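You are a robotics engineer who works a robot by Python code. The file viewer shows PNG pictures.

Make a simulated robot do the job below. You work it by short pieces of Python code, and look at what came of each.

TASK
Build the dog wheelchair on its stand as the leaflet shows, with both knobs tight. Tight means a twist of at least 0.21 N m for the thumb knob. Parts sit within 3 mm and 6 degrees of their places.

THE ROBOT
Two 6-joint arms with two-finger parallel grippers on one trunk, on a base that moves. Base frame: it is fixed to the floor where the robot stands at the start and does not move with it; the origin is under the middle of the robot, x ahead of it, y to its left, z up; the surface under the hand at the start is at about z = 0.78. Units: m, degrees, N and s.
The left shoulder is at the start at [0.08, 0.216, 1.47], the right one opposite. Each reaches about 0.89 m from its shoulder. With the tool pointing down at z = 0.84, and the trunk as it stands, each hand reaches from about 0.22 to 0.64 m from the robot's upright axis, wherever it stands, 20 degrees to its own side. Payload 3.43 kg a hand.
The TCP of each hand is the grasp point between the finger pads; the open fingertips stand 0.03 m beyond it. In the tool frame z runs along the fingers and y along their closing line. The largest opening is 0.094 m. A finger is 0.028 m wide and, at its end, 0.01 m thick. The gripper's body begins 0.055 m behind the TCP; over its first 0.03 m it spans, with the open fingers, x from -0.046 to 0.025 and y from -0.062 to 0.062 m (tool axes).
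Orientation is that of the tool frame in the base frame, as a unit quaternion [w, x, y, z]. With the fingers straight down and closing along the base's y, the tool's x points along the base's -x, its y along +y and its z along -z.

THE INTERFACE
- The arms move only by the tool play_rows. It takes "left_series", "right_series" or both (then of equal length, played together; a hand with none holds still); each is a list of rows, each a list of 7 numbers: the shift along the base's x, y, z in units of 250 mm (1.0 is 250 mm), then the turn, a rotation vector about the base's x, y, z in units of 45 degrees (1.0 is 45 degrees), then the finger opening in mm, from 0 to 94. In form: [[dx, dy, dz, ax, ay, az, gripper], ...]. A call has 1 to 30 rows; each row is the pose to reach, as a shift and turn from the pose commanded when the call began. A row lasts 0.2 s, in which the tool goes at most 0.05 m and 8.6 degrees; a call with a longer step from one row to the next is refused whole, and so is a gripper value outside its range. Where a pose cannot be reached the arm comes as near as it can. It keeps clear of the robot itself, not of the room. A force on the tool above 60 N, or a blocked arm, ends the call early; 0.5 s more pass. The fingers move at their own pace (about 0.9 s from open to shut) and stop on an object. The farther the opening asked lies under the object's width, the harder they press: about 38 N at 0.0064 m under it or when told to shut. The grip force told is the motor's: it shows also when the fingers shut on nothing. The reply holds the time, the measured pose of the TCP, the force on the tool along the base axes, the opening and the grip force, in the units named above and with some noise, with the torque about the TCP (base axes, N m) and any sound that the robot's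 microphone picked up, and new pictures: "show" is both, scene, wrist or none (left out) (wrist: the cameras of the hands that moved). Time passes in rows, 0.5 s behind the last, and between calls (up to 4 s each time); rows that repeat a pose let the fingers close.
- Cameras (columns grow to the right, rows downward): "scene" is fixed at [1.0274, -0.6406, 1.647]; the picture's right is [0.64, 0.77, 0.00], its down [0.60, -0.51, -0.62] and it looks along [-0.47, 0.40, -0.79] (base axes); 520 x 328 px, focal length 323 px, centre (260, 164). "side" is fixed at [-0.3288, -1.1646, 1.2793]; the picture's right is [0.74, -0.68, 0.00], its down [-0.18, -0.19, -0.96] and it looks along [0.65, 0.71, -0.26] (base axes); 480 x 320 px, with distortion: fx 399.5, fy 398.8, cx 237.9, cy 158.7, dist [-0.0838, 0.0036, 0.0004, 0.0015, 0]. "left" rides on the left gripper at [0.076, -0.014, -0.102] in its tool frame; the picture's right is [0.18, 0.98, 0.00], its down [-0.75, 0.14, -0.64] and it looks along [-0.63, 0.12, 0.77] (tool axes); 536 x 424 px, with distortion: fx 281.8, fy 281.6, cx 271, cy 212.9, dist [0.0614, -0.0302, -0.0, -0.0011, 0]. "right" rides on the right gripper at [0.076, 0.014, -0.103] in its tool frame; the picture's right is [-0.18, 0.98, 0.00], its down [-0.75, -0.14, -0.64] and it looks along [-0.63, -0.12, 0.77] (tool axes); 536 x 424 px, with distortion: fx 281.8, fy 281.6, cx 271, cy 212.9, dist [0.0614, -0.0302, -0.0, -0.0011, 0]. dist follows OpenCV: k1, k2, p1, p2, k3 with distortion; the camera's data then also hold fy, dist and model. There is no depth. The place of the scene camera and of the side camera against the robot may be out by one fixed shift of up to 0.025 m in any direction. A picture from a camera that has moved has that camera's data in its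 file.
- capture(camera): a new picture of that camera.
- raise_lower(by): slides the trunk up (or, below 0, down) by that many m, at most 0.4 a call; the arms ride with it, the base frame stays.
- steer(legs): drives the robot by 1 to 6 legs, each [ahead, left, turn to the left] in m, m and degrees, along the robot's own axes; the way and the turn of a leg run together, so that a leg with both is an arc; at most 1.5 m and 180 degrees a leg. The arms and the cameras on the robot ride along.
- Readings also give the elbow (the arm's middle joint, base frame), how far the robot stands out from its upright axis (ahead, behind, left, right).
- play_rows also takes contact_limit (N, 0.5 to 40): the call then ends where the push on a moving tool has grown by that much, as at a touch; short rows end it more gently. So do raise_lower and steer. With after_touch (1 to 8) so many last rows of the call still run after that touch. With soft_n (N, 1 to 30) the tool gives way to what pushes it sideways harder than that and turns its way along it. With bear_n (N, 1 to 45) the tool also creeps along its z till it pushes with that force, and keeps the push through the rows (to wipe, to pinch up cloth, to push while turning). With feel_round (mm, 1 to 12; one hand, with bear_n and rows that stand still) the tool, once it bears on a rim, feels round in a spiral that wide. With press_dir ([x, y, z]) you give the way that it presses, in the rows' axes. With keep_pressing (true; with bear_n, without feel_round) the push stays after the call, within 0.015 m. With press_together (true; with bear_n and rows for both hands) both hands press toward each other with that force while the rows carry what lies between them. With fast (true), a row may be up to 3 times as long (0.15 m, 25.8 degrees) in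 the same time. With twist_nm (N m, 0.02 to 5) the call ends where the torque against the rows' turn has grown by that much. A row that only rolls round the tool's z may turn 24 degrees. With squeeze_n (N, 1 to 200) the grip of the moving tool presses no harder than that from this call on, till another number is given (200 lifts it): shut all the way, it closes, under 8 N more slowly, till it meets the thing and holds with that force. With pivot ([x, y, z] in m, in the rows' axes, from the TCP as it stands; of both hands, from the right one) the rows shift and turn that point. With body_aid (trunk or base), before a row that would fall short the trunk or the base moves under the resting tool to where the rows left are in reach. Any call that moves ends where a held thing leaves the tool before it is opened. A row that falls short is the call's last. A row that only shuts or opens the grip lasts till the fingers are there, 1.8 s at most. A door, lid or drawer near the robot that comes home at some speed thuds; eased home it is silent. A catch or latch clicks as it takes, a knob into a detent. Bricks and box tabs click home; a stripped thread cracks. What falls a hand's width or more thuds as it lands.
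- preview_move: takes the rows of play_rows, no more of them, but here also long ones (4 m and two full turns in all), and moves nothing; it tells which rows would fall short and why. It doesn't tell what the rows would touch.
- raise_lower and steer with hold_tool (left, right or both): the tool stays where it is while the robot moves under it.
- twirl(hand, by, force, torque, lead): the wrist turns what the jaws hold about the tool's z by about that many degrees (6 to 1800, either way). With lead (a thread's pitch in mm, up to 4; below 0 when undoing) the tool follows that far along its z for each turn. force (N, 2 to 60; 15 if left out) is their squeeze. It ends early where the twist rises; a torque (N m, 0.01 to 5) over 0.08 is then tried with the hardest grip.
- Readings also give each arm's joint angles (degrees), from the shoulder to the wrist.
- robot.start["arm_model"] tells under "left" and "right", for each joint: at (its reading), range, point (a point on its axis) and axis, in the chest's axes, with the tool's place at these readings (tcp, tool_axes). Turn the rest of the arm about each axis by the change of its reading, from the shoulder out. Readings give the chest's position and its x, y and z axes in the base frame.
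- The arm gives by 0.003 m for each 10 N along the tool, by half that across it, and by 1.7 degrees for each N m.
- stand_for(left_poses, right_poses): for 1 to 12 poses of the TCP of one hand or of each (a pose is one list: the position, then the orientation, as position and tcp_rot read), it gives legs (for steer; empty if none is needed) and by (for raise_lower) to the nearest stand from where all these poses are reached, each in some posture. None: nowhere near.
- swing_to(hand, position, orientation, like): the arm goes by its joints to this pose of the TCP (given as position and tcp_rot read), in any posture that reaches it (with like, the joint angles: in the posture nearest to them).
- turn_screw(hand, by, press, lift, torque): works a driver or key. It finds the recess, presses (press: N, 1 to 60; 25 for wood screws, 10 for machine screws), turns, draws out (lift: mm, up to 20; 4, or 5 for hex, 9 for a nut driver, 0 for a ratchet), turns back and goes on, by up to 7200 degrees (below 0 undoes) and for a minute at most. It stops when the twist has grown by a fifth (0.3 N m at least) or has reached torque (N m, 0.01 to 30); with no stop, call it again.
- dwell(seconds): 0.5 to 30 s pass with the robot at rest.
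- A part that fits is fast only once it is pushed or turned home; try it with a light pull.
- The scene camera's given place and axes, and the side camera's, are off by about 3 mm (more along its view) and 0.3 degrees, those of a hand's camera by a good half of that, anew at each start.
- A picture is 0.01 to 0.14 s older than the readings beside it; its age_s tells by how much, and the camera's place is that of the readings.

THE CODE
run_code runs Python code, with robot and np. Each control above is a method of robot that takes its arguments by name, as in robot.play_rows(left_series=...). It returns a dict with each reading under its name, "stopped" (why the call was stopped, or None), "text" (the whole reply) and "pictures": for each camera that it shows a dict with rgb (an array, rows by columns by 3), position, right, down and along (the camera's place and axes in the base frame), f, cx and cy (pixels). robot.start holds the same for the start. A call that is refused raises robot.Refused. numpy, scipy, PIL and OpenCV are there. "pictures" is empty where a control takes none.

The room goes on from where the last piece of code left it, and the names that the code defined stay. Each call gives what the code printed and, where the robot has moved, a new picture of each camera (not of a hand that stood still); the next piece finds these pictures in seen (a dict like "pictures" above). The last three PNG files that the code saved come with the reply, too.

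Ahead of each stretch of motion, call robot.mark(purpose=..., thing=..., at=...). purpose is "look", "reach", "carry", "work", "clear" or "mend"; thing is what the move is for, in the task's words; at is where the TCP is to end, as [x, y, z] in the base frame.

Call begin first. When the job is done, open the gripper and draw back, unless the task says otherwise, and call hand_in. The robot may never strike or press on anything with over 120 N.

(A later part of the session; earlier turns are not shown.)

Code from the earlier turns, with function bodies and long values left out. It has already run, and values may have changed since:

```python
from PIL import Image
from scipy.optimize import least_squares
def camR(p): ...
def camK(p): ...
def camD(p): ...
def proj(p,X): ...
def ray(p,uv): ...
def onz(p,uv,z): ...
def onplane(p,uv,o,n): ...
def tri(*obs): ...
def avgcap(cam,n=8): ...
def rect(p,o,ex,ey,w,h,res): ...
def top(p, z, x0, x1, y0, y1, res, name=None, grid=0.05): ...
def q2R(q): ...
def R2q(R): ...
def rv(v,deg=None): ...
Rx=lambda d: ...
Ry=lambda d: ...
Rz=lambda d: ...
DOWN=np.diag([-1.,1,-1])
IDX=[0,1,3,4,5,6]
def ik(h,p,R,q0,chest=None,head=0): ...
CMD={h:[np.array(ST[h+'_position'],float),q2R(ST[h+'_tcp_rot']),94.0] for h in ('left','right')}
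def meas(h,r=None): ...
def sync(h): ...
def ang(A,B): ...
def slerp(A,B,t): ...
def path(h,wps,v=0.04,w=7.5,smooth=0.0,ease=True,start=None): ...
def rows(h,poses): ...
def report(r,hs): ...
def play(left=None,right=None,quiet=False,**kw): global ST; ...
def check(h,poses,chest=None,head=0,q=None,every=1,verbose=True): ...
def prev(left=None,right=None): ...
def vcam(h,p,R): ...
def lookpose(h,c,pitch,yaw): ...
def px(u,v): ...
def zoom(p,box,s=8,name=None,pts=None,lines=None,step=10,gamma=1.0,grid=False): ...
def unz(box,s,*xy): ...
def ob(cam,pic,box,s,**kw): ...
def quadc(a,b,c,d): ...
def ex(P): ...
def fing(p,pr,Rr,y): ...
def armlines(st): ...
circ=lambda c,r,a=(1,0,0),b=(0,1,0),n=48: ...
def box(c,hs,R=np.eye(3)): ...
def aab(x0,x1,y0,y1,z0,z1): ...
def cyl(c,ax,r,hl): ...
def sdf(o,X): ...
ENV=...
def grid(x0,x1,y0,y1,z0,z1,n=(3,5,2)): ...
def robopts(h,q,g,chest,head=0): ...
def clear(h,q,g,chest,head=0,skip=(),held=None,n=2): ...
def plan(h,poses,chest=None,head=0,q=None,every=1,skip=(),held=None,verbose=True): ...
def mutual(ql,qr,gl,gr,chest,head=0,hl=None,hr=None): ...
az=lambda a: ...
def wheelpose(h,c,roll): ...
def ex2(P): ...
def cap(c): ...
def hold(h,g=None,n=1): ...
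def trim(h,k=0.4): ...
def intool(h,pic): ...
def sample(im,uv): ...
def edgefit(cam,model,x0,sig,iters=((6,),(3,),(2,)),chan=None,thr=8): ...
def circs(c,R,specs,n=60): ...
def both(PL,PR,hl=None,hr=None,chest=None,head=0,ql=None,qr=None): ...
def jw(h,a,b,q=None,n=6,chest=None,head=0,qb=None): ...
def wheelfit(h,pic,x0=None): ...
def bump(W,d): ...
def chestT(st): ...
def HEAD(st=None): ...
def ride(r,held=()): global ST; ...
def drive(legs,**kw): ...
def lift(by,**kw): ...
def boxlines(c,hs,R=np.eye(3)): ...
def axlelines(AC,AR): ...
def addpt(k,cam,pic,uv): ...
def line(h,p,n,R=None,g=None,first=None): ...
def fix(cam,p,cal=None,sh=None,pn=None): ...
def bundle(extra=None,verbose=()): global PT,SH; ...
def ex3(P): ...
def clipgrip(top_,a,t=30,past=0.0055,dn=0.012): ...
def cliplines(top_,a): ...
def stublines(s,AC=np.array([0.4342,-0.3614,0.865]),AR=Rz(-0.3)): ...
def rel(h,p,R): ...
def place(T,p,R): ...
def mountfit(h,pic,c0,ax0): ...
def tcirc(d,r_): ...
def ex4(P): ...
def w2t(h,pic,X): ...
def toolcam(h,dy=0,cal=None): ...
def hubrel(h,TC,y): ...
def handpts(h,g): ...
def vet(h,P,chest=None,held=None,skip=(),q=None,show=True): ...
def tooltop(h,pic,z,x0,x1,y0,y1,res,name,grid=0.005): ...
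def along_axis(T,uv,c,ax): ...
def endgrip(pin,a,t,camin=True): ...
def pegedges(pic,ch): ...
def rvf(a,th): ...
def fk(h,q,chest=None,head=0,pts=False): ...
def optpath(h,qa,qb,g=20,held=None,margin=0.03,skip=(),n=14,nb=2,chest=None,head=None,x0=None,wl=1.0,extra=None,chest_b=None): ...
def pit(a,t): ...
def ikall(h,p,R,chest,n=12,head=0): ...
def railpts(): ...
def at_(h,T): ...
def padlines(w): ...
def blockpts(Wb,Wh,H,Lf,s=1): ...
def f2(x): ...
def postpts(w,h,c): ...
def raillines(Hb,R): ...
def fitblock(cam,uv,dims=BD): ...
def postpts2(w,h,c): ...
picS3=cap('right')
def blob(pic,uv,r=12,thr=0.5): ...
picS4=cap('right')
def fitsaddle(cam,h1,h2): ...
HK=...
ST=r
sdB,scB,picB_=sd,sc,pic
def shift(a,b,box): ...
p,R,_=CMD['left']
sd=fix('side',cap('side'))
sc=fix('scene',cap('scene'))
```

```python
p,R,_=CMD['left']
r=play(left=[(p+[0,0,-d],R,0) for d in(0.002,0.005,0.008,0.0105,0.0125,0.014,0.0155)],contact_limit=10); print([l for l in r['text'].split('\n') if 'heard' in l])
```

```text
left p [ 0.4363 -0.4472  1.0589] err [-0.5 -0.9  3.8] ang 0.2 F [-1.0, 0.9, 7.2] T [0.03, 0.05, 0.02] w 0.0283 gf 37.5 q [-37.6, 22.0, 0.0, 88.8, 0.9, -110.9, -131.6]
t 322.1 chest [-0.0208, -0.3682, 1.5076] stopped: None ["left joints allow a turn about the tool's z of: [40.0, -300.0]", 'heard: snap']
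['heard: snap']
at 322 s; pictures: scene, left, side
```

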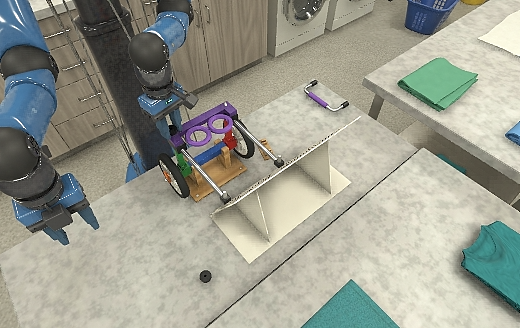

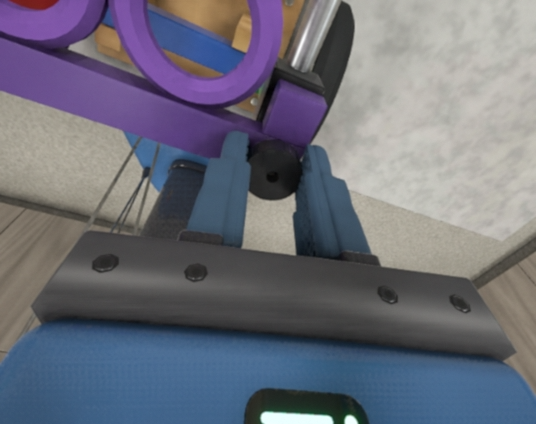

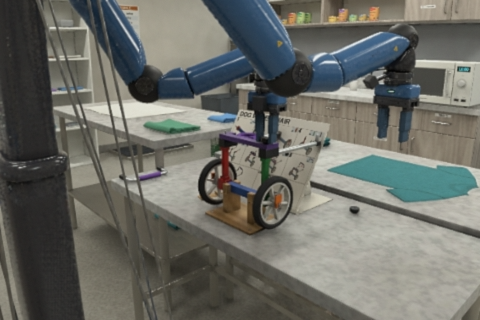

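```python
p,R,_=CMD['left']
robot.mark(purpose='clear',thing='first knob',at=list(p+[0,0,0.022]))
r=play(left=[(p+[0,0,0.002],R,0),(p+[0,0,0.0035],R,0),(p+[0,0,0.0035],R,44)]); print([l for l in r['text'].split('\n') if 'heard' in l])
sd=fix('side',cap('side')); sc=fix('scene',cap('scene'))
Ls=raillines(np.array([0.4357,-0.2767,0.986]),Rz(-0.3))+raillines(np.array([0.4348,-0.4467,0.986]),Rz(-0.3))
zoom(sd,(210,115,330,165),s=12,gamma=0.6,step=10,lines=Ls,name='a.png')
zoom(sc,(155,90,295,215),s=8,gamma=0.6,step=10,lines=Ls,name='b.png');
```

```text
left p [ 0.4361 -0.4469  1.0585] err [-0.7 -0.6 -0.1] ang 0.5 F [-0.2, 0.2, -0.5] T [0.0, 0.01, -0.01] w 0.0438 gf 0.1 q [-37.6, 22.0, 0.0, 88.7, 0.9, -111.3, -131.6]
t 323.2 chest [-0.0199, -0.3687, 1.5092] stopped: None ["left joints allow a turn about the tool's z of: [40.0, -300.0]"]
[]
at 323 s; pictures: scene, left, side, a.png, b.png
```

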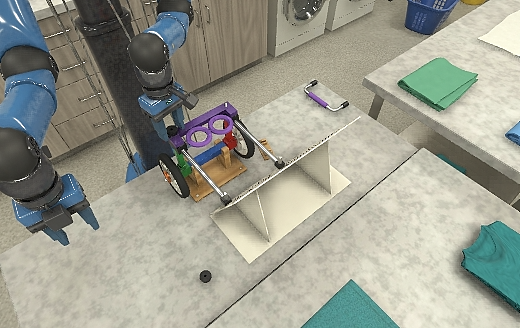

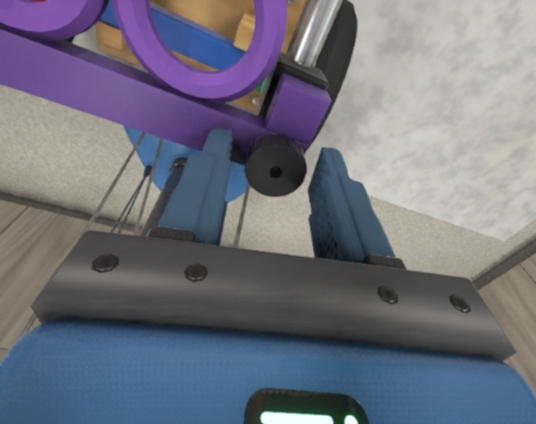

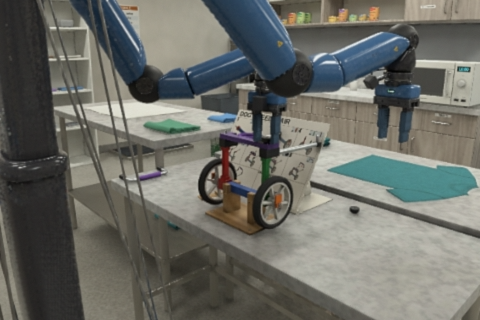

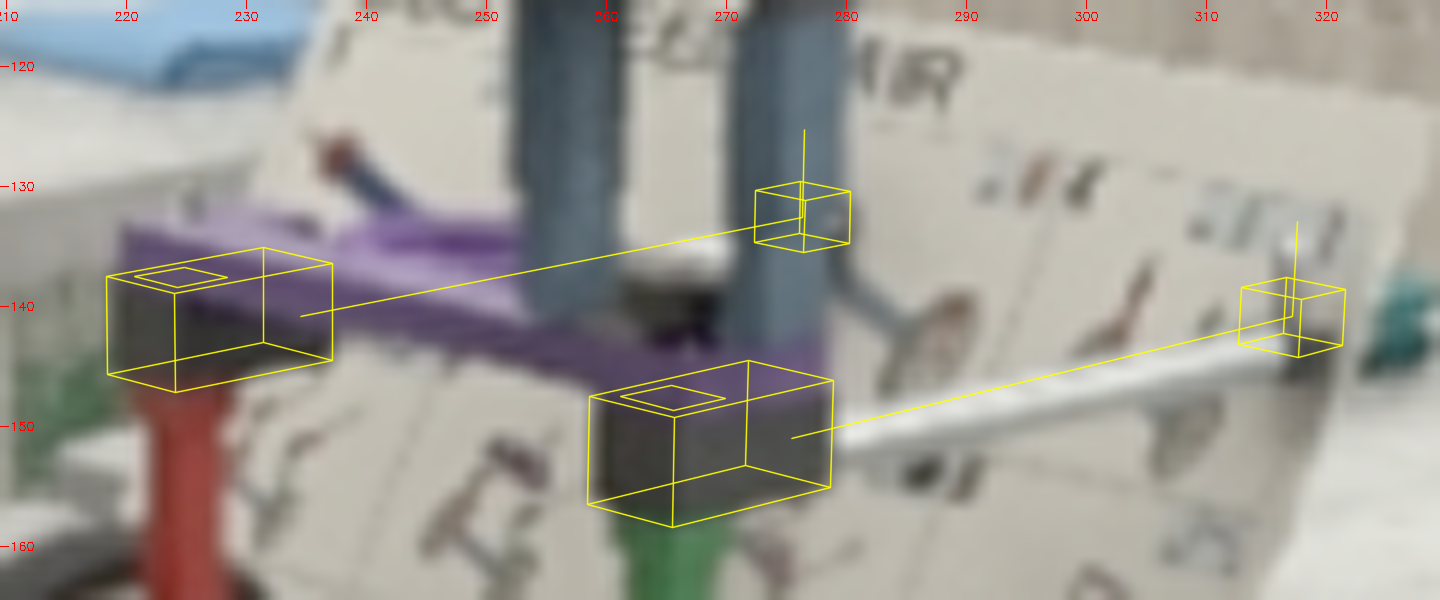

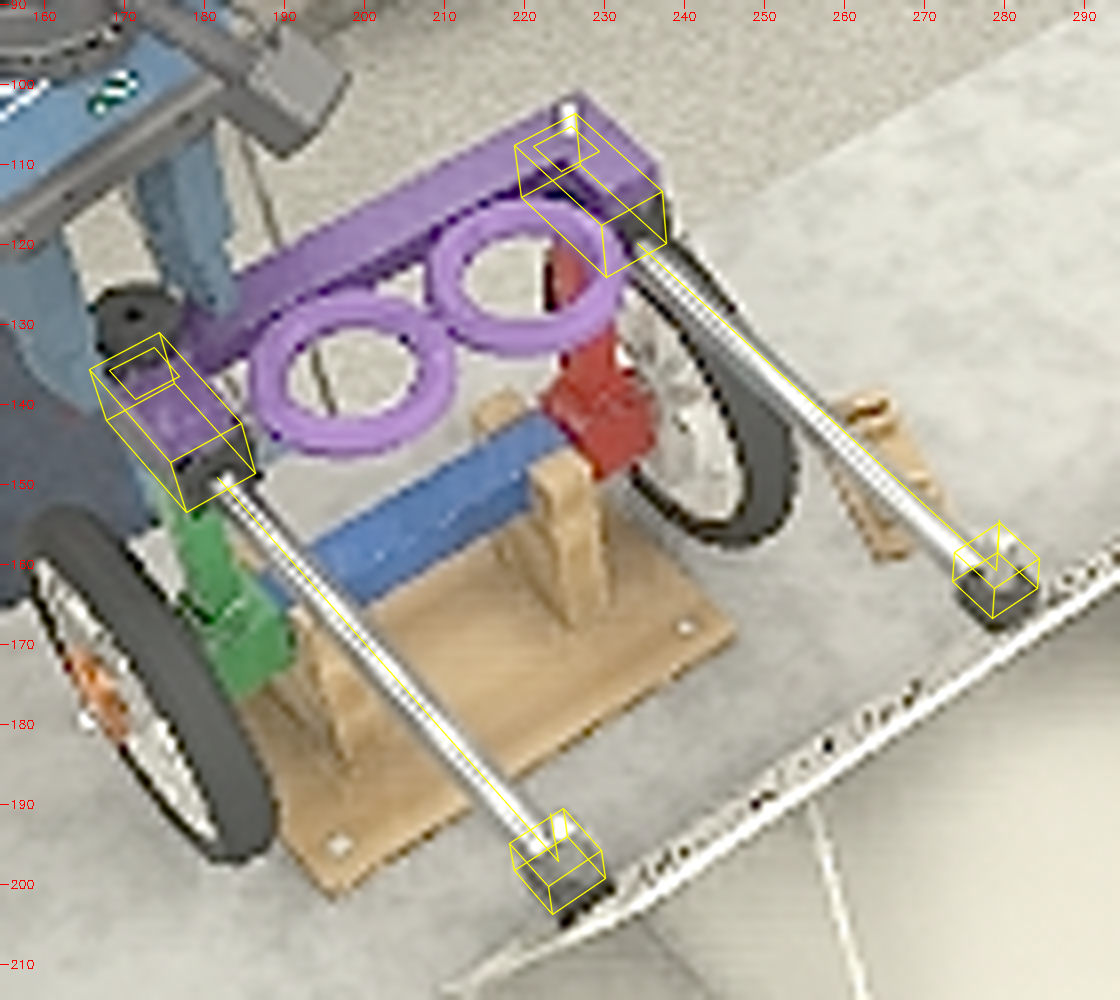

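```python
ENV['knobG']=cyl([0.437,-0.4467,1.034],[0,0,1],0.015,0.009)
for nm,pc,uv in(('S3',picS3,(82,194.5)),('S4',picS4,(39,244.5))):
    b=blob(pc,uv,7); print(nm,b,onz(fix('right',pc),b,0.796))
pc=cap('right'); b=blob(pc,(407,117.5),4); print(b,onz(fix('right',pc),b,0.796))
sc=fix('scene',cap('scene'))
top(sc,0.7895,0.31,0.53,0.12,0.26,0.0003,name='a.png',grid=0.01)
ch=np.array(ST['chest position'])
YB=np.array([0.4225,0.156,0.7895]); YF=np.array([0.667,-0.362,1.075])
M=np.array([[0,1,0],[0,0,-1],[-1,0,0.]]).T   # yoke: x->+y, y->-z, z->-x
for yaw in(0,180):
  for phi in(0,12):
    Rg=Rx(phi)@Rz(yaw)@DOWN; pg=YB-Rg[:,2]*0.0215
    print(yaw,phi,np.round(Rg[:,2],2),[np.round(q[IDX]).tolist() for q in ikall('left',pg,Rg,ch)])
    Rf=M@Rg
    for dz in(0,0.035):
        pf=YF+[0,0,dz]-Rf[:,2]*0.0215
        sol=[]
        for q0_ in([-28,10,0,90,-80,-30,0],[-28,10,0,90,-80,-30,150],[-28,10,0,90,-80,-30,-150],[-28,10,0,90,100,30,0]):
            q,e=ik('left',pf,Rf,q0_,ch,HEAD())
            if e<1: sol.append((np.round(q[IDX]).tolist(),clear('left',q,19,ch,HEAD(),n=1)))
        print('   place',np.round(Rf[:,2],2),np.round(Rf[:,0],2),sol)
```

```text
S3 [ 82.077  194.6335] [ 0.7159 -0.5676  0.796 ]
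S4 [ 39.5975 244.979 ] [ 0.7149 -0.5689  0.796 ]
[406.275  117.5169] [ 0.7159 -0.5657  0.796 ]
0 0 [ 0.  0. -1.] []
   place [1. 0. 0.] [ 0. -1.  0.] [([-29.0, 15.0, 65.0, 72.0, 30.0, 21.0], [(7, 'saddle', 'fore')]), ([-29.0, 15.0, 65.0, -108.0, -30.0, -159.0], [(7, 'saddle', 'fore')]), ([-29.0, 15.0, 65.0, 72.0, 30.0, 21.0], [(7, 'saddle', 'fore')])]
   place [1. 0. 0.] [ 0. -1.  0.] [([-29.0, 13.0, 73.0, -97.0, -29.0, -172.0], [(28, 'rings', 'body')]), ([-29.0, 13.0, 73.0, 84.0, 29.0, 7.0], [(28, 'rings', 'body')])]
0 12 [ 0.    0.21 -0.98] [[36.0, 25.0, 36.0, -12.0, -55.0, -29.0]]
   place [ 0.98  0.   -0.21] [ 0. -1.  0.] [([-29.0, 14.0, 75.0, -68.0, -30.0, 161.0], [(17, 'rings', 'body')]), ([-29.0, 14.0, 75.0, -68.0, -30.0, 161.0], [(17, 'rings', 'body')]), ([-29.0, 14.0, 75.0, 112.0, 30.0, -19.0], [(17, 'rings', 'body')])]
   place [ 0.98  0.   -0.21] [ 0. -1.  0.] [([-29.0, 13.0, 82.0, -59.0, -33.0, 150.0], [(51, 'rings', 'body')]), ([-29.0, 13.0, 82.0, -59.0, -33.0, 150.0], [(51, 'rings', 'body')]), ([-29.0, 13.0, 82.0, 121.0, 33.0, -30.0], [(51, 'rings', 'body')])]
180 0 [ 0.  0. -1.] []
   place [1. 0. 0.] [0. 1. 0.] [([-29.0, 15.0, 65.0, -108.0, -30.0, 21.0], [(7, 'saddle', 'fore')]), ([-29.0, 15.0, 65.0, -108.0, -30.0, 21.0], [(7, 'saddle', 'fore')]), ([-29.0, 15.0, 65.0, -108.0, -30.0, 21.0], [(7, 'saddle', 'fore')])]
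   place [1. 0. 0.] [0. 1. 0.] [([-29.0, 13.0, 73.0, -96.0, -29.0, 7.0], [(28, 'rings', 'body')]), ([-29.0, 13.0, 73.0, -96.0, -29.0, 7.0], [(28, 'rings', 'body')]), ([-29.0, 13.0, 73.0, -96.0, -29.0, 7.0], [(28, 'rings', 'body')])]
180 12 [ 0.    0.21 -0.98] [[36.0, 25.0, 36.0, -12.0, -55.0, 151.0]]
   place [ 0.98  0.   -0.21] [0. 1. 0.] [([-29.0, 14.0, 75.0, -68.0, -30.0, -19.0], [(17, 'rings', 'body')]), ([-29.0, 14.0, 75.0, -68.0, -30.0, -19.0], [(17, 'rings', 'body')]), ([-29.0, 14.0, 75.0, -68.0, -30.0, -19.0], [(17, 'rings', 'body')]), ([-29.0, 14.0, 75.0, 112.0, 30.0, 161.0], [(17, 'rings', 'body')])]
   place [ 0.98  0.   -0.21] [0. 1. 0.] [([-29.0, 13.0, 82.0, -59.0, -33.0, -30.0], [(51, 'rings', 'body')]), ([-29.0, 13.0, 82.0, -59.0, -33.0, -30.0], [(51, 'rings', 'body')]), ([-29.0, 13.0, 82.0, -59.0, -33.0, -30.0], [(51, 'rings', 'body')]), ([-29.0, 13.0, 82.0, 121.0, 33.0, 150.0], [(51, 'rings', 'body')])]
at 323 s; pictures: a.png
```

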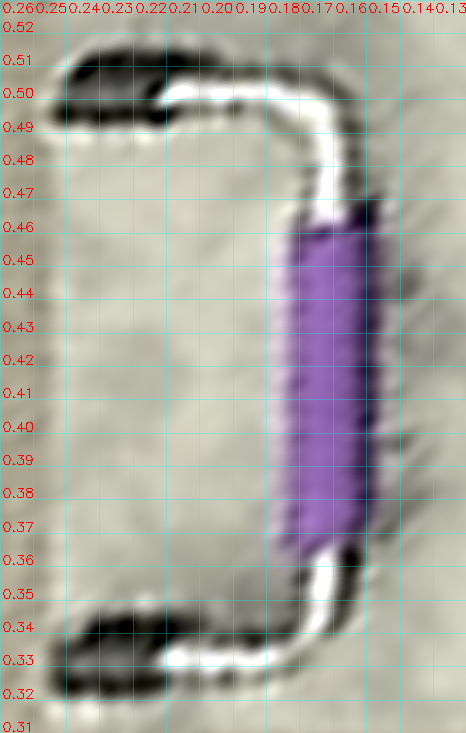

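```python
K2=np.array([0.7155,-0.568]); ENV['knob2']=cyl([*K2,0.788],[0,0,1],0.016,0.009); ENV['yoke']=aab(0.32,0.515,0.148,0.245,0.78,0.80)
DZ=0.337; chL=ch-[0,0,DZ]
for pt,a_,b_ in(((0.43,0.16,0.88),15,20),((0.42,0.16,0.89),20,20),((0.44,0.17,0.87),12,18),((0.40,0.17,0.90),22,22)):
    R_=Ry(-a_)@Rx(b_)@DOWN; q,e=ik('left',np.array(pt),R_,[36,25,0,100,-12,-110,-29],chL,HEAD()); print(pt,a_,b_,np.round(q[IDX]),round(e),clear('left',q,30,chL,HEAD()))
q,e=ik('right',np.r_[K2,0.8135],DOWN,[0,60,0,25,0,-85,0],chL,HEAD()); print(np.round(q[IDX]),e,clear('right',q,44,chL,HEAD(),skip=('table','knob2'),n=3))
q,e=ik('right',np.r_[K2,0.86],DOWN,[0,60,0,25,0,-85,0],chL,HEAD()); print(np.round(q[IDX]),e,clear('right',q,44,chL,HEAD(),skip=('table','knob2'),n=3))
```

```text
(0.43, 0.16, 0.88) 15 20 [  37.   21.  118.   -8. -115.  -39.] 1 [(40, 'yoke', 'finger'), (60, 'table', 'finger')]
(0.42, 0.16, 0.89) 20 20 [  39.   20.  122.   -4. -114.  -38.] 0 [(51, 'yoke', 'finger'), (71, 'table', 'finger')]
(0.44, 0.17, 0.87) 12 18 [  37.   24.  112.   -8. -115.  -40.] 2 [(31, 'yoke', 'finger'), (51, 'table', 'finger')]
(0.4, 0.17, 0.9) 22 22 [  42.   18.  126.   -3. -114.  -40.] 0 [(60, 'yoke', 'finger'), (80, 'table', 'upper')]
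[ -1.  61.  33.   0. -94.   1.] 4.893113498679522e-13 [(59, 'leaflet', 'body'), (63, 'saddle', 'upper'), (65, 'knobG', 'upper')]
[  -1.   62.   40.    0. -102.    1.] 2.6101141623697353e-13 [(48, 'rail2', 'body'), (49, 'leaflet', 'body'), (63, 'pin2', 'body')]
at 323 s; pictures: none, as the robot has not moved
```

```python
DZ=0.305; chL=ch-[0,0,DZ]
p,R,_=CMD['left']
parkL=(np.array([0.42,0.16,0.885+DZ]),Ry(-20)@Rx(20)@DOWN,32)
a=(p+[0.002,0,0.019],R,44); a2=(p+[0.04,0.025,0.03],Rz(8)@R,44)
qa,_=ik('left',a2[0],a2[1],ST['left_joint angles'],ch,HEAD()); qb,e=ik('left',parkL[0],parkL[1],[39,20,0,122,-4,-114,-38],ch,HEAD()); print(qa,qb,e)
W=[(*fk('left',qa+(qb-qa)*t+np.array([0,0,0,0,0,3,0])*np.sin(np.pi*t),ch,HEAD()),44-12*t) for t in np.linspace(0,1,11)[1:]]
PL=path('left',[a,a2]+W,smooth=0.4,w=8)
preR=(np.r_[K2,0.868+DZ],Rz(55)@DOWN,46)
PR=hold('right',n=8)+path('right',jw('right',CMD['right'],preR,n=5,head=HEAD()))
print(len(PL),len(PR))
ok=vet('left',PL,skip=('knobG',))&vet('right',PR); both(PL,PR,head=HEAD())
n=max(len(PL),len(PR)); r=prev(left=PL+[PL[-1]]*(n-len(PL)),right=PR+[PR[-1]]*(n-len(PR)))
ql=plan('left',PL,head=HEAD(),verbose=False); qr=plan('right',PR,head=HEAD(),verbose=False)
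for dz in np.linspace(0,DZ,6): print(clear('left',ql,32,ch-[0,0,dz],HEAD()),clear('right',qr,46,ch-[0,0,dz],HEAD()))
print([np.round(x[0],3).tolist() for x in PL[:6]])
```

```text
[ -32.4603   25.8312    0.       87.9362    1.0778 -113.9259 -128.548 ] [  39.3527   15.5877    0.      119.953    -3.6021 -107.7137  -37.8551] 1.0577098937771412e-13
24 18
left rows 24 ikerr 0.0 j6 -114 dq 4 q [  39.   16.  120.   -4. -108.  -38.] 20:rings/fi 31:rings/fi 35:rings/fi 38:rings/fi 42:rings/fi 45:rings/fi 49:rings/fi 60:rings/fi 76:rail1/fi 92:rail1/fi 111:rail1/fi 132:leafle/fi 135:leafle/fi 142:leafle/fi 150:leafle/fi 162:leafle/fi 181:leafle/fi 207:leafle/fi 229:leafle/fi 251:leafle/fi 275:leafle/fi 292:saddle/up 296:leftta/fi 298:leftta/fi
right rows 18 ikerr 0.0 j6 -109 dq 5 q [ -1.  61.  37.   0. -98. -54.] 237:rail2/fi 237:rail2/fi 237:rail2/fi 237:rail2/fi 237:rail2/fi 237:rail2/fi 237:rail2/fi 237:rail2/fi 232:rail2/fi 220:rail2/fi 207:rail2/fi 194:rail2/fi 177:leafle/fi 161:leafle/fi 147:leafle/fi 136:leafle/fi 129:leafle/fi 127:leafle/fi
mutual (135, 'body', 'fore', 0) end (321, 'upper', 'upper', 23)
every row is in reach
[(298, 'lefttable', 'finger'), (302, 'saddle', 'upper')] [(127, 'leaflet', 'finger'), (153, 'pin2', 'finger')]
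[(244, 'lefttable', 'finger'), (278, 'wheelL', 'upper')] [(89, 'leaflet', 'finger'), (107, 'rail2', 'finger')]
[(192, 'lefttable', 'finger'), (228, 'yoke', 'finger')] [(76, 'leaflet', 'body'), (80, 'rail2', 'finger')]
[(147, 'lefttable', 'finger'), (167, 'yoke', 'finger')] [(47, 'leaflet', 'body'), (62, 'rail2', 'body')]
[(106, 'yoke', 'finger'), (117, 'lefttable', 'finger')] [(46, 'leaflet', 'body'), (51, 'rail2', 'body')]
[(45, 'yoke', 'finger'), (65, 'table', 'finger')] [(42, 'knob2', 'finger'), (51, 'leaflet', 'body')]
[[0.444, -0.443, 1.077], [0.473, -0.423, 1.087], [0.491, -0.399, 1.092], [0.507, -0.374, 1.096], [0.52, -0.347, 1.1], [0.533, -0.32, 1.105]]
at 323 s; pictures: scene, side
```

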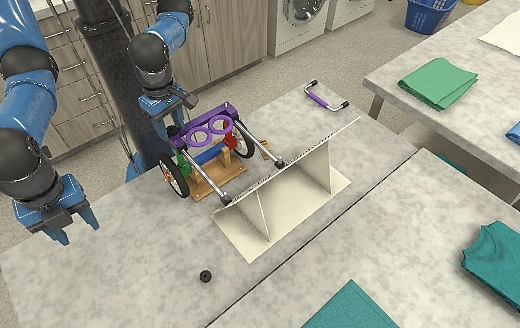

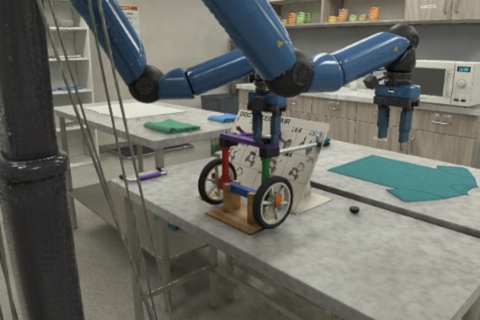

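```python
PL=[(p+[0,0,0.009],R,44)]+PL
robot.mark(purpose='reach',thing='second knob',at=list(np.r_[K2,0.8135]))
r=play(left=PL,right=PR); trim('left'); trim('right'); print([l for l in r['text'].split('\n') if 'heard' in l])
assert not r['stopped'] and 'out of reach' not in r['text']
r=lift(-DZ)
picK2=cap('right'); rt=intool('right',picK2); picY=cap('left'); lc=fix('left',picY)
zoom(rt,(230,90,310,170),s=11,name='a.png',gamma=0.6,step=10,lines=[circ(np.array([0,0,CMD['right'][0][2]-0.796]),r_,(1,0,0),(0,1,0),32) for r_ in(0.003,0.015)])
top(lc,0.7895,0.31,0.53,0.13,0.26,0.0002,name='b.png',grid=0.01);
```

```text
left p [0.4215 0.1592 1.1889] err [ 1.5 -0.8 -1.1] ang 0.6 F [0.3, -0.4, -0.6] T [0.04, 0.03, 0.02] w 0.0319 gf 0.0 q [39.3, 16.0, 0.0, 119.9, -3.5, -108.4, -38.1]
right p [ 0.7154 -0.5679  1.1708] err [-0.1  0.1 -2.2] ang 0.3 F [0.2, -0.6, 0.5] T [-0.05, 0.0, 0.0] w 0.0465 gf 0.0 q [-1.2, 61.4, 0.0, 37.1, 0.3, -98.4, -53.6]
t 328.7 chest [-0.0194, -0.3683, 1.5093] stopped: None ["left joints allow a turn about the tool's z of: [130.0, -210.0]", "right joints allow a turn about the tool's z of: [220.0, -110.0]"]
[]
left p [0.4194 0.1593 0.8856] err [ 0.1 -0.3 -0. ] ang 0.4 F [0.3, 0.2, -0.1] T [-0.01, 0.0, -0.03] w 0.0319 gf 0.0 q [39.2, 15.9, 0.0, 119.6, -3.5, -108.0, -38.0]
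right p [ 0.7157 -0.5684  0.8676] err [ 1.5 -0.3 -0.7] ang 0.2 F [-0.8, 0.9, 0.0] T [0.05, 0.05, -0.01] w 0.0465 gf 0.1 q [-1.2, 61.5, 0.0, 36.4, 0.3, -97.9, -53.6]
t 333.0 chest [-0.0208, -0.3684, 1.2052] stopped: None []
head 0.12032096010586947 [-0.0226, -0.3705, 0.1]
at 333 s; pictures: scene, right, left, side, a.png, b.png
```

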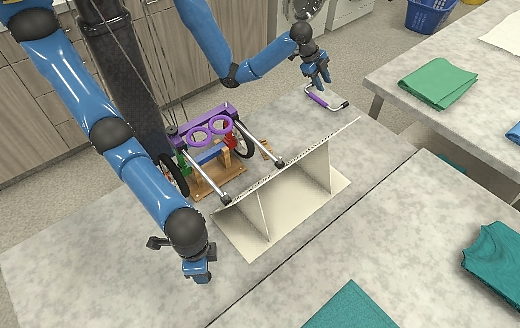

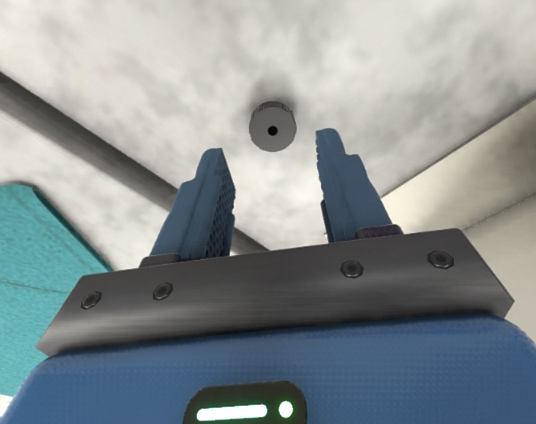

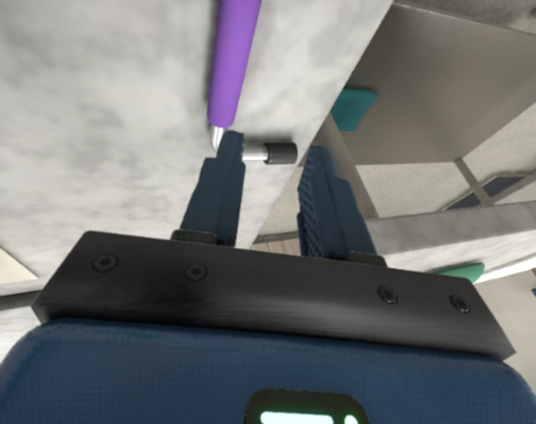

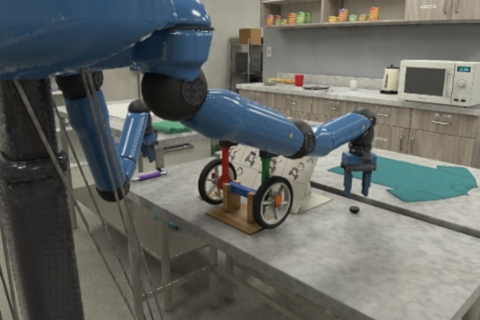

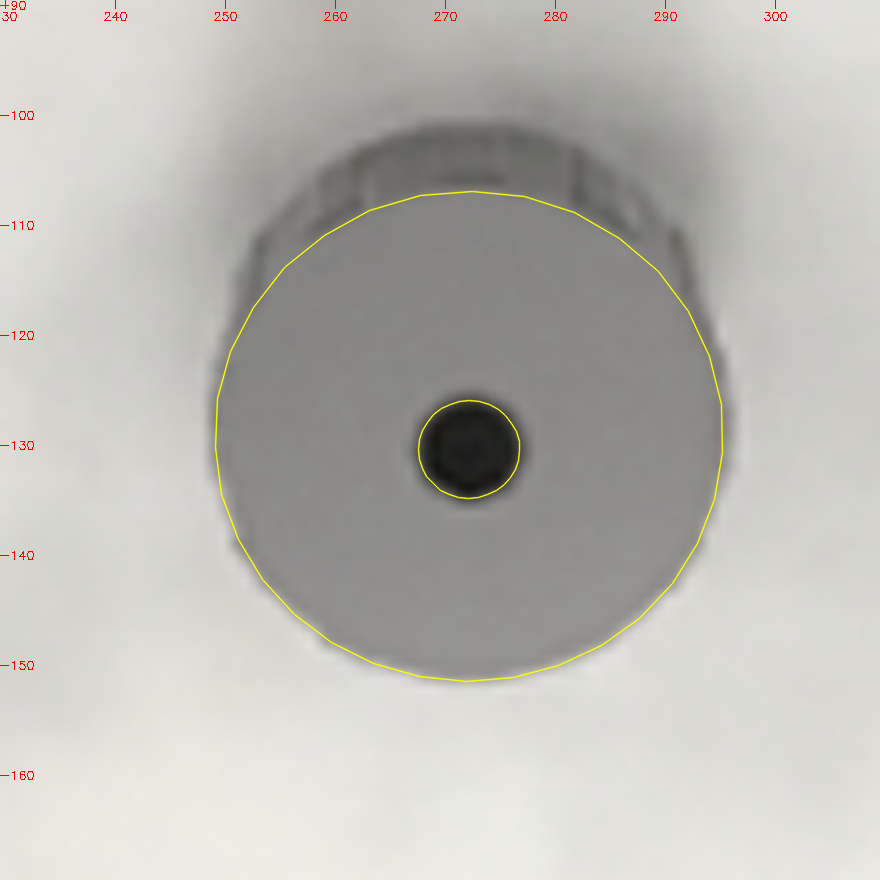

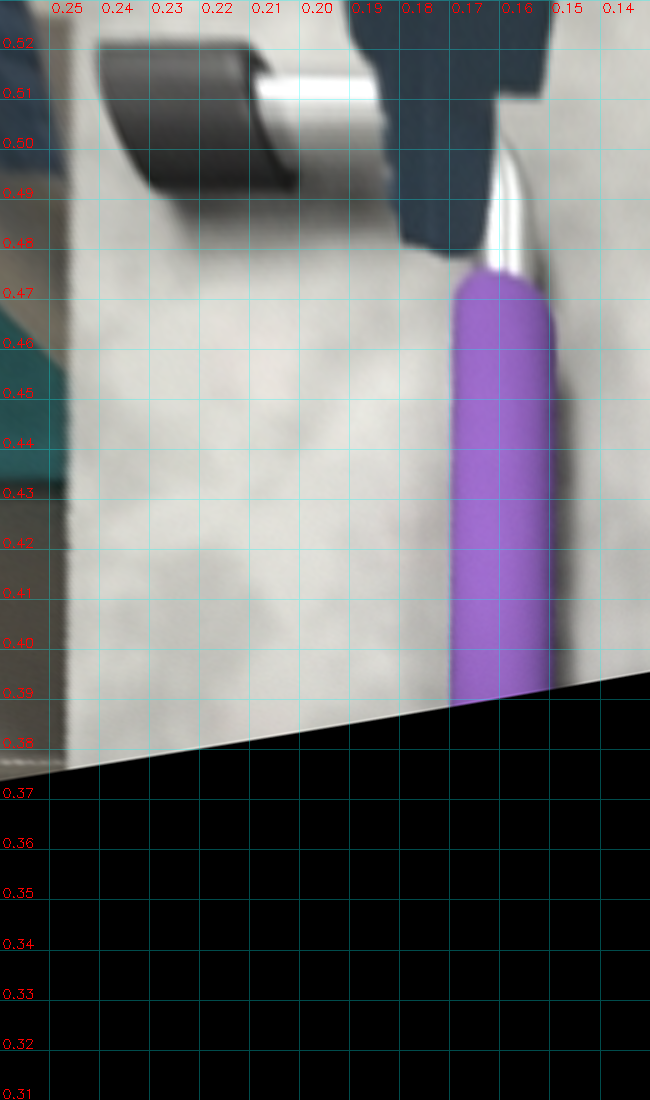

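```python
p,R,_=CMD['right']; g=p+[0,0,-0.0543]
PR=path('right',[(g+[0,0,0.02],R,44),(g,R,42)],v=0.015,smooth=0.5)+[(g,R,0)]
r=prev(right=PR); assert 'every row' in r['text']
r=play(right=PR); trim('right')
pic=cap('right'); rt=intool('right',pic); hk=blob(pic,(272,175),10); print(hk,onz(rt,hk,0.0177))
zoom(rt,(225,120,325,220),s=8,name='a.png',gamma=0.6,step=10,lines=[circ(np.array([0,0,0.0177]),r_,(1,0,0),(0,1,0),32) for r_ in(0.003,0.015)])
assert 0.027<ST['right_grip_width']<0.031
del ENV['knob2']
robot.mark(purpose='carry',thing='second knob',at=[0.438,-0.277,1.066])
up=ST['trunk travel left (down, up)'][1]-0.001
r=lift(up,hold_tool='left')
```

```text
every row is in reach
right p [ 0.715  -0.5684  0.8127] err [ 0.2 -0.2 -1. ] ang 0.3 F [0.4, -0.2, 0.1] T [-0.01, -0.01, -0.02] w 0.0282 gf 37.9 q [-1.3, 63.5, 0.0, 22.7, -0.1, -86.0, -53.5]
t 335.2 chest [-0.021, -0.3679, 1.2059] stopped: None ["right joints allow a turn about the tool's z of: [220.0, -110.0]"]
[272.1835 177.3807] [-0.001  -0.0003  0.0177]
left p [0.4209 0.1601 0.8853] err [ 1.5  0.6 -0.3] ang 0.2 F [-0.2, -0.1, 0.1] T [-0.04, -0.01, -0.01] w 0.0319 gf 0.1 q [39.2, 6.0, 0.0, 75.8, -4.2, -54.4, -34.5]
right p [ 0.7154 -0.5675  1.1164] err [-0.4  2.2  4.2] ang 0.2 F [-0.8, -0.1, 0.3] T [0.0, 0.02, -0.01] w 0.0285 gf 38.1 q [-1.3, 63.0, 0.0, 24.3, -0.1, -87.1, -53.5]
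t 340.2 chest [-0.0201, -0.3694, 1.5048] stopped: None []
head 0.12032096010586951 [-0.0226, -0.3705, 0.1]
at 340 s; pictures: scene, right, side, a.png
```

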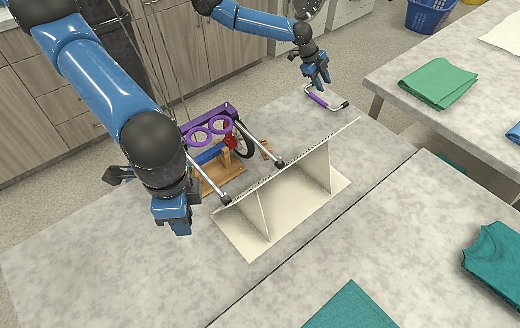

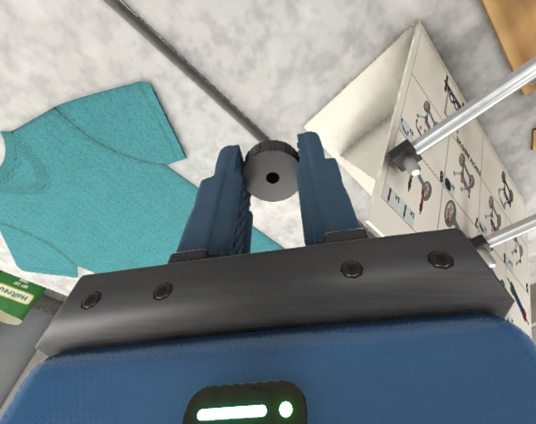

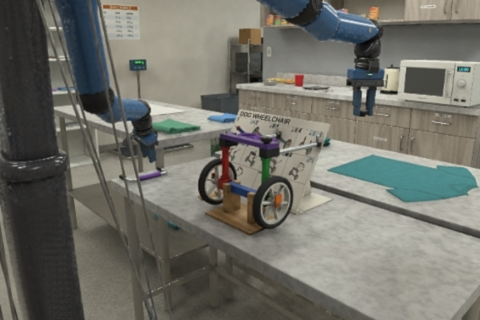

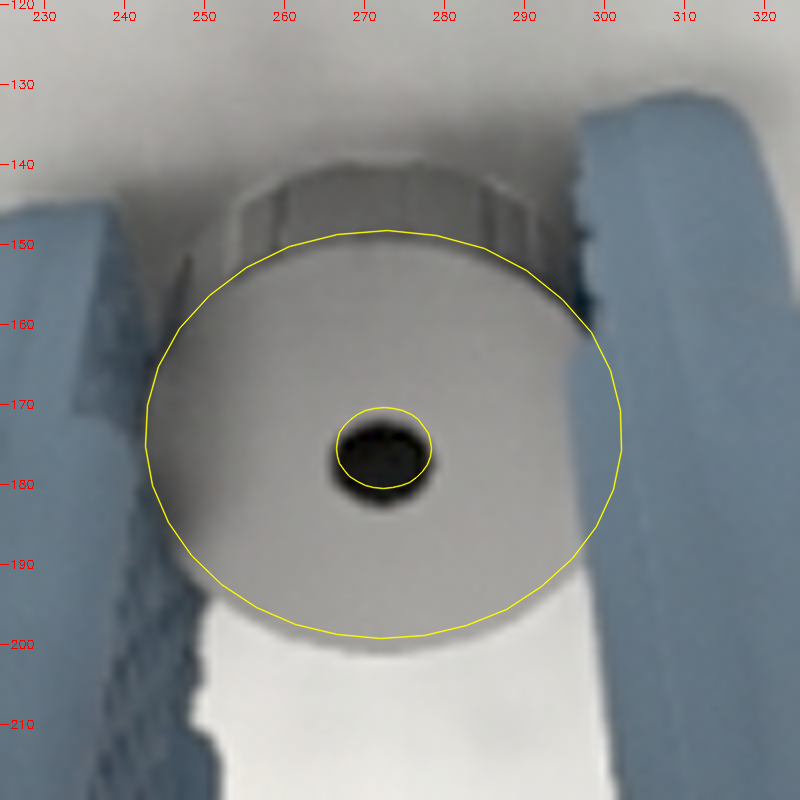

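```python
print(ST['trunk travel left (down, up)'])
sync('right'); CMD['right'][2]=0
ch=np.array([*ST['chest position'][:2],1.508])
SR=np.array([0.438,-0.277,1.037]); FT=Ry(1.0)
RK=FT@Rz(120)@DOWN
lookK=np.r_[SR[:2],1.078]-RK@[0.024,0,0]; lookK[2]=1.078
W=[(np.array([0.62,-0.44,1.105]),Rz(78)@DOWN,0),(np.array([0.52,-0.32,1.09]),Rz(102)@DOWN,0),(np.array([0.46,-0.262,1.082]),FT@Rz(116)@DOWN,0),(lookK,RK,0)]
PR=path('right',W,smooth=1.0,v=0.033)
ok=vet('right',[(a,b,29) for a,b,c in PR],held=HK,chest=ch); r=prev(right=PR+[(np.r_[SR[:2],1.075],RK,0)])
assert ok and 'every row' in r['text']
r=play(right=PR); trim('right')
picK=cap('right'); rt=intool('right',picK); rc=fix('right',picK)
zoom(rc,(215,70,315,215),s=7,name='a.png',gamma=0.7,step=10,lines=[np.array([SR-[0,0,0.0115],SR])])
print(meas('right'))
```

```text
[-0.839, 0.001]
right rows 15 ikerr 0.0 j6 -113 dq 11 q [ -42.   25.   87.    1. -113.  -78.] 83:leafle/fi 71:leafle/fi 57:leafle/fi 52:leafle/fi 56:pin2/fi 60:pin2/fi 61:rail2/he 51:rings/fi 40:rings/fi 33:rings/he 29:rings/he 26:rings/he 16:studR/fi 12:studR/fi 14:studR/he
every row is in reach
right p [ 0.4249 -0.2578  1.0783] err [-1.1 -1.6  0.3] ang 0.3 F [0.5, -1.0, 0.5] T [-0.02, 0.03, 0.01] w 0.0285 gf 38.3 q [-41.3, 24.9, 0.0, 88.1, 0.9, -113.6, -78.4]
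t 343.6 chest [-0.0206, -0.3693, 1.5048] stopped: None ["right joints allow a turn about the tool's z of: [250.0, -90.0]"]
(array([ 0.4249, -0.2578,  1.0783]), array([[ 0.5022, -0.8645, -0.0186],
       [-0.8646, -0.5024,  0.0038],
       [-0.0126,  0.0142, -0.9998]]))
at 344 s; pictures: scene, right, side, a.png
```

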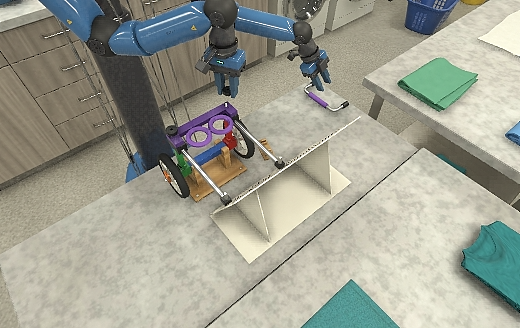

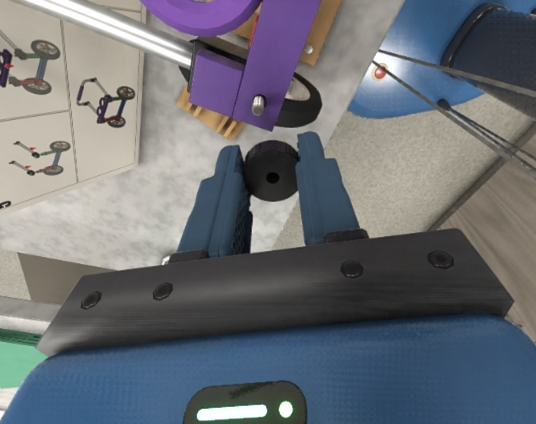

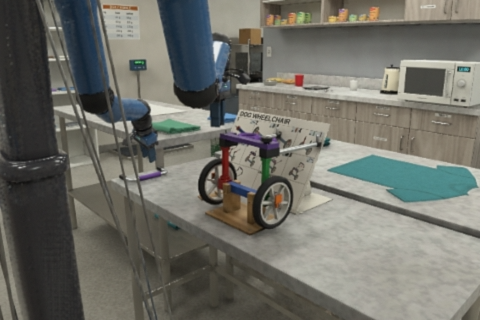

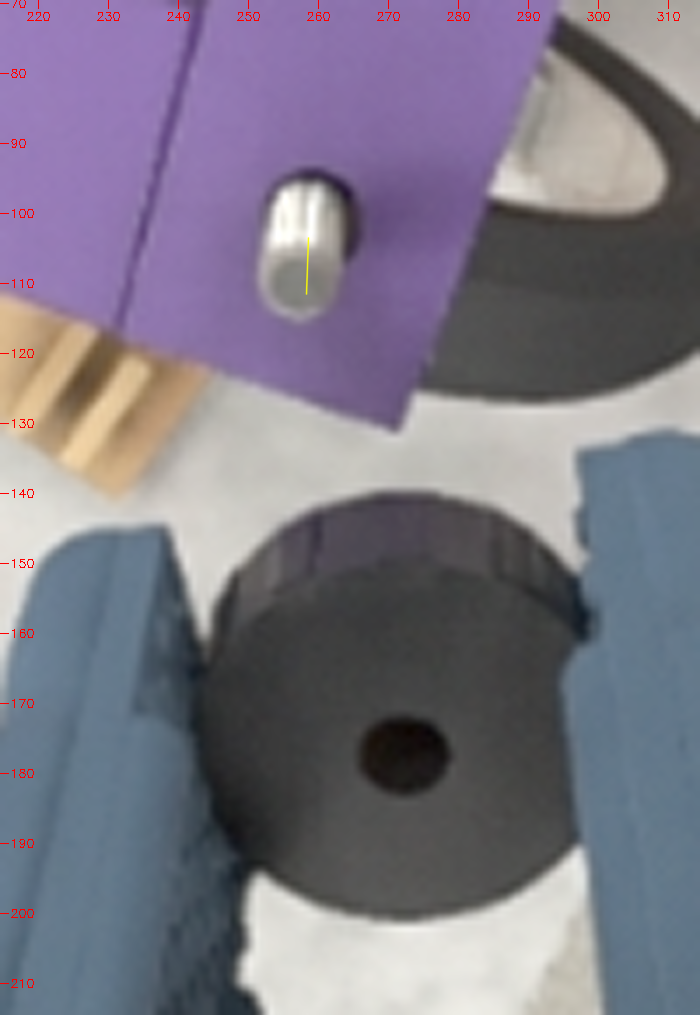

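```python
zs=CMD['right'][0][2]-1.0372
tip=onz(rt,(257.4,110.3),zs); hk=blob(picK,(272.3,177.4),10); ecc2=onz(rt,hk,0.0168); print(tip,hk,ecc2); ecc2[2]=0
p,R,_=CMD['right']; d=tip-ecc2; d[2]=0; t0=p+R@d; zt=R[:,2]
P=[(p+(t0-p)*0.35+zt*0.0005,R,0),(p+(t0-p)*0.7+zt*0.001,R,0),(p+(t0-p)*0.93+zt*0.002,R,0),(t0+zt*0.003,R,0)]+[(t0+zt*d_,R,0) for d_ in np.linspace(0.005,0.0165,6)]
robot.mark(purpose='work',thing='second knob',at=list(P[-1][0]))
r=play(right=P,contact_limit=3)
print(meas('right')[0]-p)
```

```text
[ 0.0252 -0.003   0.0409] [272.2118 177.2699] [-0.0004 -0.0002  0.0168]
right p [ 0.4402 -0.2777  1.0613] err [-0.3 -0.1 -0. ] ang 0.2 F [0.1, 1.7, -0.1] T [0.03, 0.06, 0.02] w 0.0285 gf 38.2 q [-38.4, 23.9, 0.0, 86.7, 0.9, -111.3, -81.3]
t 346.3 chest [-0.0202, -0.369, 1.5048] stopped: None ["right joints allow a turn about the tool's z of: [250.0, -90.0]"]
[ 0.0146 -0.0209 -0.0168]
at 346 s; pictures: scene, right, side
```

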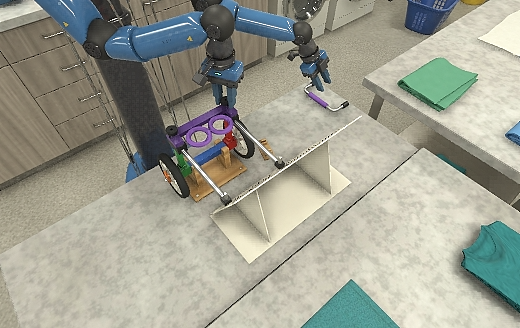

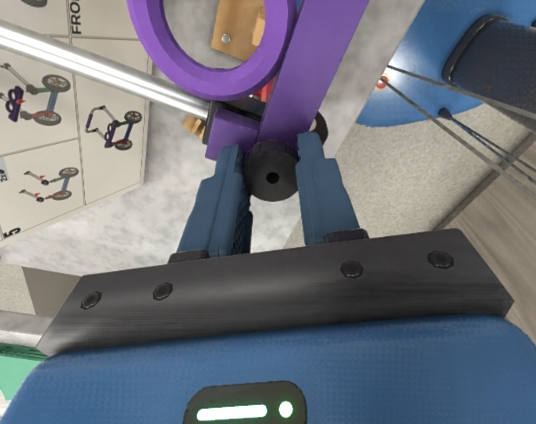

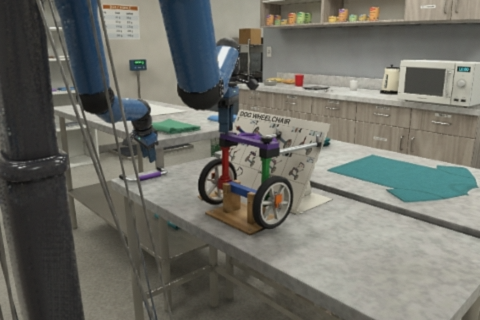

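```python
p,R,_=CMD['right']; AXp=p+R@ecc2+[-0.0005,0.0004,0]
def turnrows(p,R,axp,deg,step,g,lead=0.001):
    n=int(np.ceil(abs(deg)/step)); a=R[:,2]; e=R.T@(axp-p); e[2]=0; o=[]
    for t in np.linspace(0,deg,n+1)[1:]:
        Rt=R@Rz(t); o.append((p+R@e-Rt@e+a*lead*t/360,Rt,g))
    return o
p1=p+[-0.0005,0.0004,0]
P=[(p1,R,0)]*2+turnrows(p1,R,AXp,243,20.5,0,lead=0)
z0=meas('right')[0][2]
r=play(right=P,bear_n=3,twist_nm=0.1)
CMD['right']=[P[-1][0]+[0,0,meas('right')[0][2]-z0],P[-1][1],0]
print(meas('right')[0][2]-z0,[l for l in r['text'].split('\n') if 'heard' in l]); TURN=243
```

```text
right p [ 0.4389 -0.2764  1.06  ] err [-1.5  0.1 -1.3] ang 0.3 F [-1.9, 0.1, 3.1] T [0.1, 0.23, 0.03] w 0.0285 gf 37.5 q [-38.4, 24.2, 0.0, 86.1, 0.9, -111.3, 162.0]
t 349.8 chest [-0.0207, -0.3682, 1.5056] stopped: None ["right joints allow a turn about the tool's z of: [10.0, -330.0]"]
-0.0012999999999998568 []
at 350 s; pictures: scene, right, side
```

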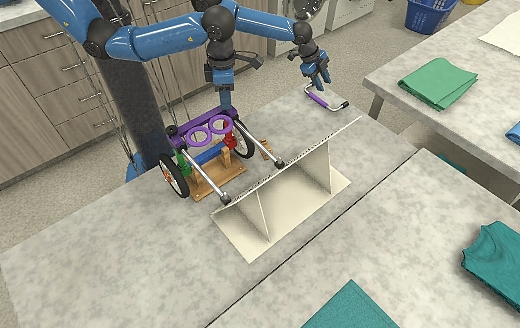

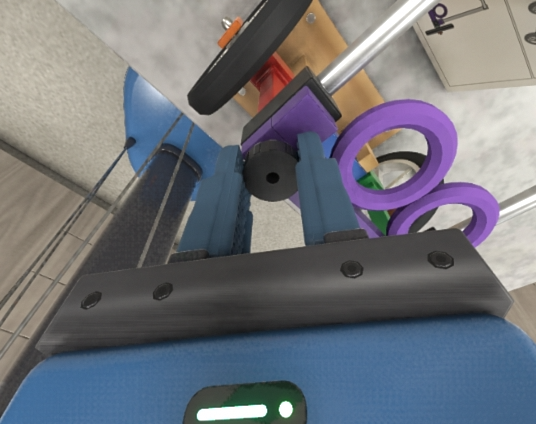

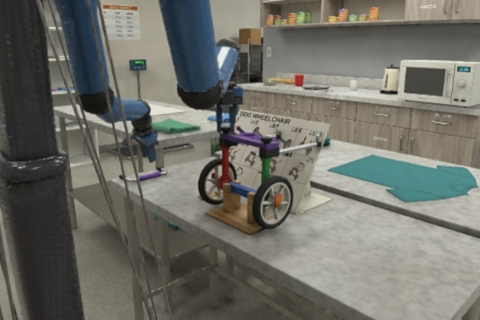

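```python
p,R,_=CMD['right']; pu=p+[0,0,0.0014]
pq=pu+[0,0,0.0015]
P=[(pu,R,0),(pu,R,40)]
r=play(right=P,quiet=True); pic1=cap('right'); R1=R.copy(); pp1=pu.copy()
P=[(pq,R@Rz(-t),40) for t in np.linspace(0,235,11)[1:]]
r=play(right=P); pic2=cap('right'); R2=CMD['right'][1].copy(); pp2=pq.copy()
rt=intool('right',pic1)
Image.fromarray(np.hstack([zoom(intool('right',c),(235,130,310,210),s=9,gamma=0.5,step=10,lines=[circ(np.array([0,0,z]),r_,(1,0,0),(0,1,0),32) for r_ in(0.003,0.015)]) for c,z in((pic1,0.0168),(pic2,0.0183))])).save('a.png')
u1=blob(pic1,(272,176),10); u2=blob(pic2,(272,175),10); print(u1,u2)
def camw(pc,p_,R_):
    c=dict(intool('right',pc)); c['position']=p_+R_@c['position']
    for k in('right','down','along'): c[k]=R_@c[k]
    return c
def f(x): return np.r_[proj(camw(pic1,pp1,R1),x[None])[0]-u1,proj(camw(pic2,pp2,R2),x[None])[0]-u2]
s=least_squares(f,pq+R[:,2]*0.018,x_scale=0.001); print(s.x,R2.T@(s.x-pq),s.fun, s.x-(pq+R2[:,2]*(R2[:,2]@(s.x-pq))))
```

```text
right p [ 0.4414 -0.2757  1.0626] err [ 1.   0.8 -0.3] ang 0.3 F [0.3, -0.3, 0.7] T [0.02, -0.01, 0.03] w 0.0402 gf 0.0 q [-38.4, 24.3, 0.0, 86.2, 0.8, -111.5, -73.2]
t 353.2 chest [-0.022, -0.3687, 1.505] stopped: None ["right joints allow a turn about the tool's z of: [240.0, -90.0]"]
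[271.6192 177.6852] [274.1711 175.0118]
[ 0.4393 -0.2766  1.0447] [-0.0001  0.0008  0.0183] [-0.0976  0.0605 -0.0986 -0.06  ] [-0.0008 -0.0002  0.    ]
at 353 s; pictures: scene, right, side, a.png
```

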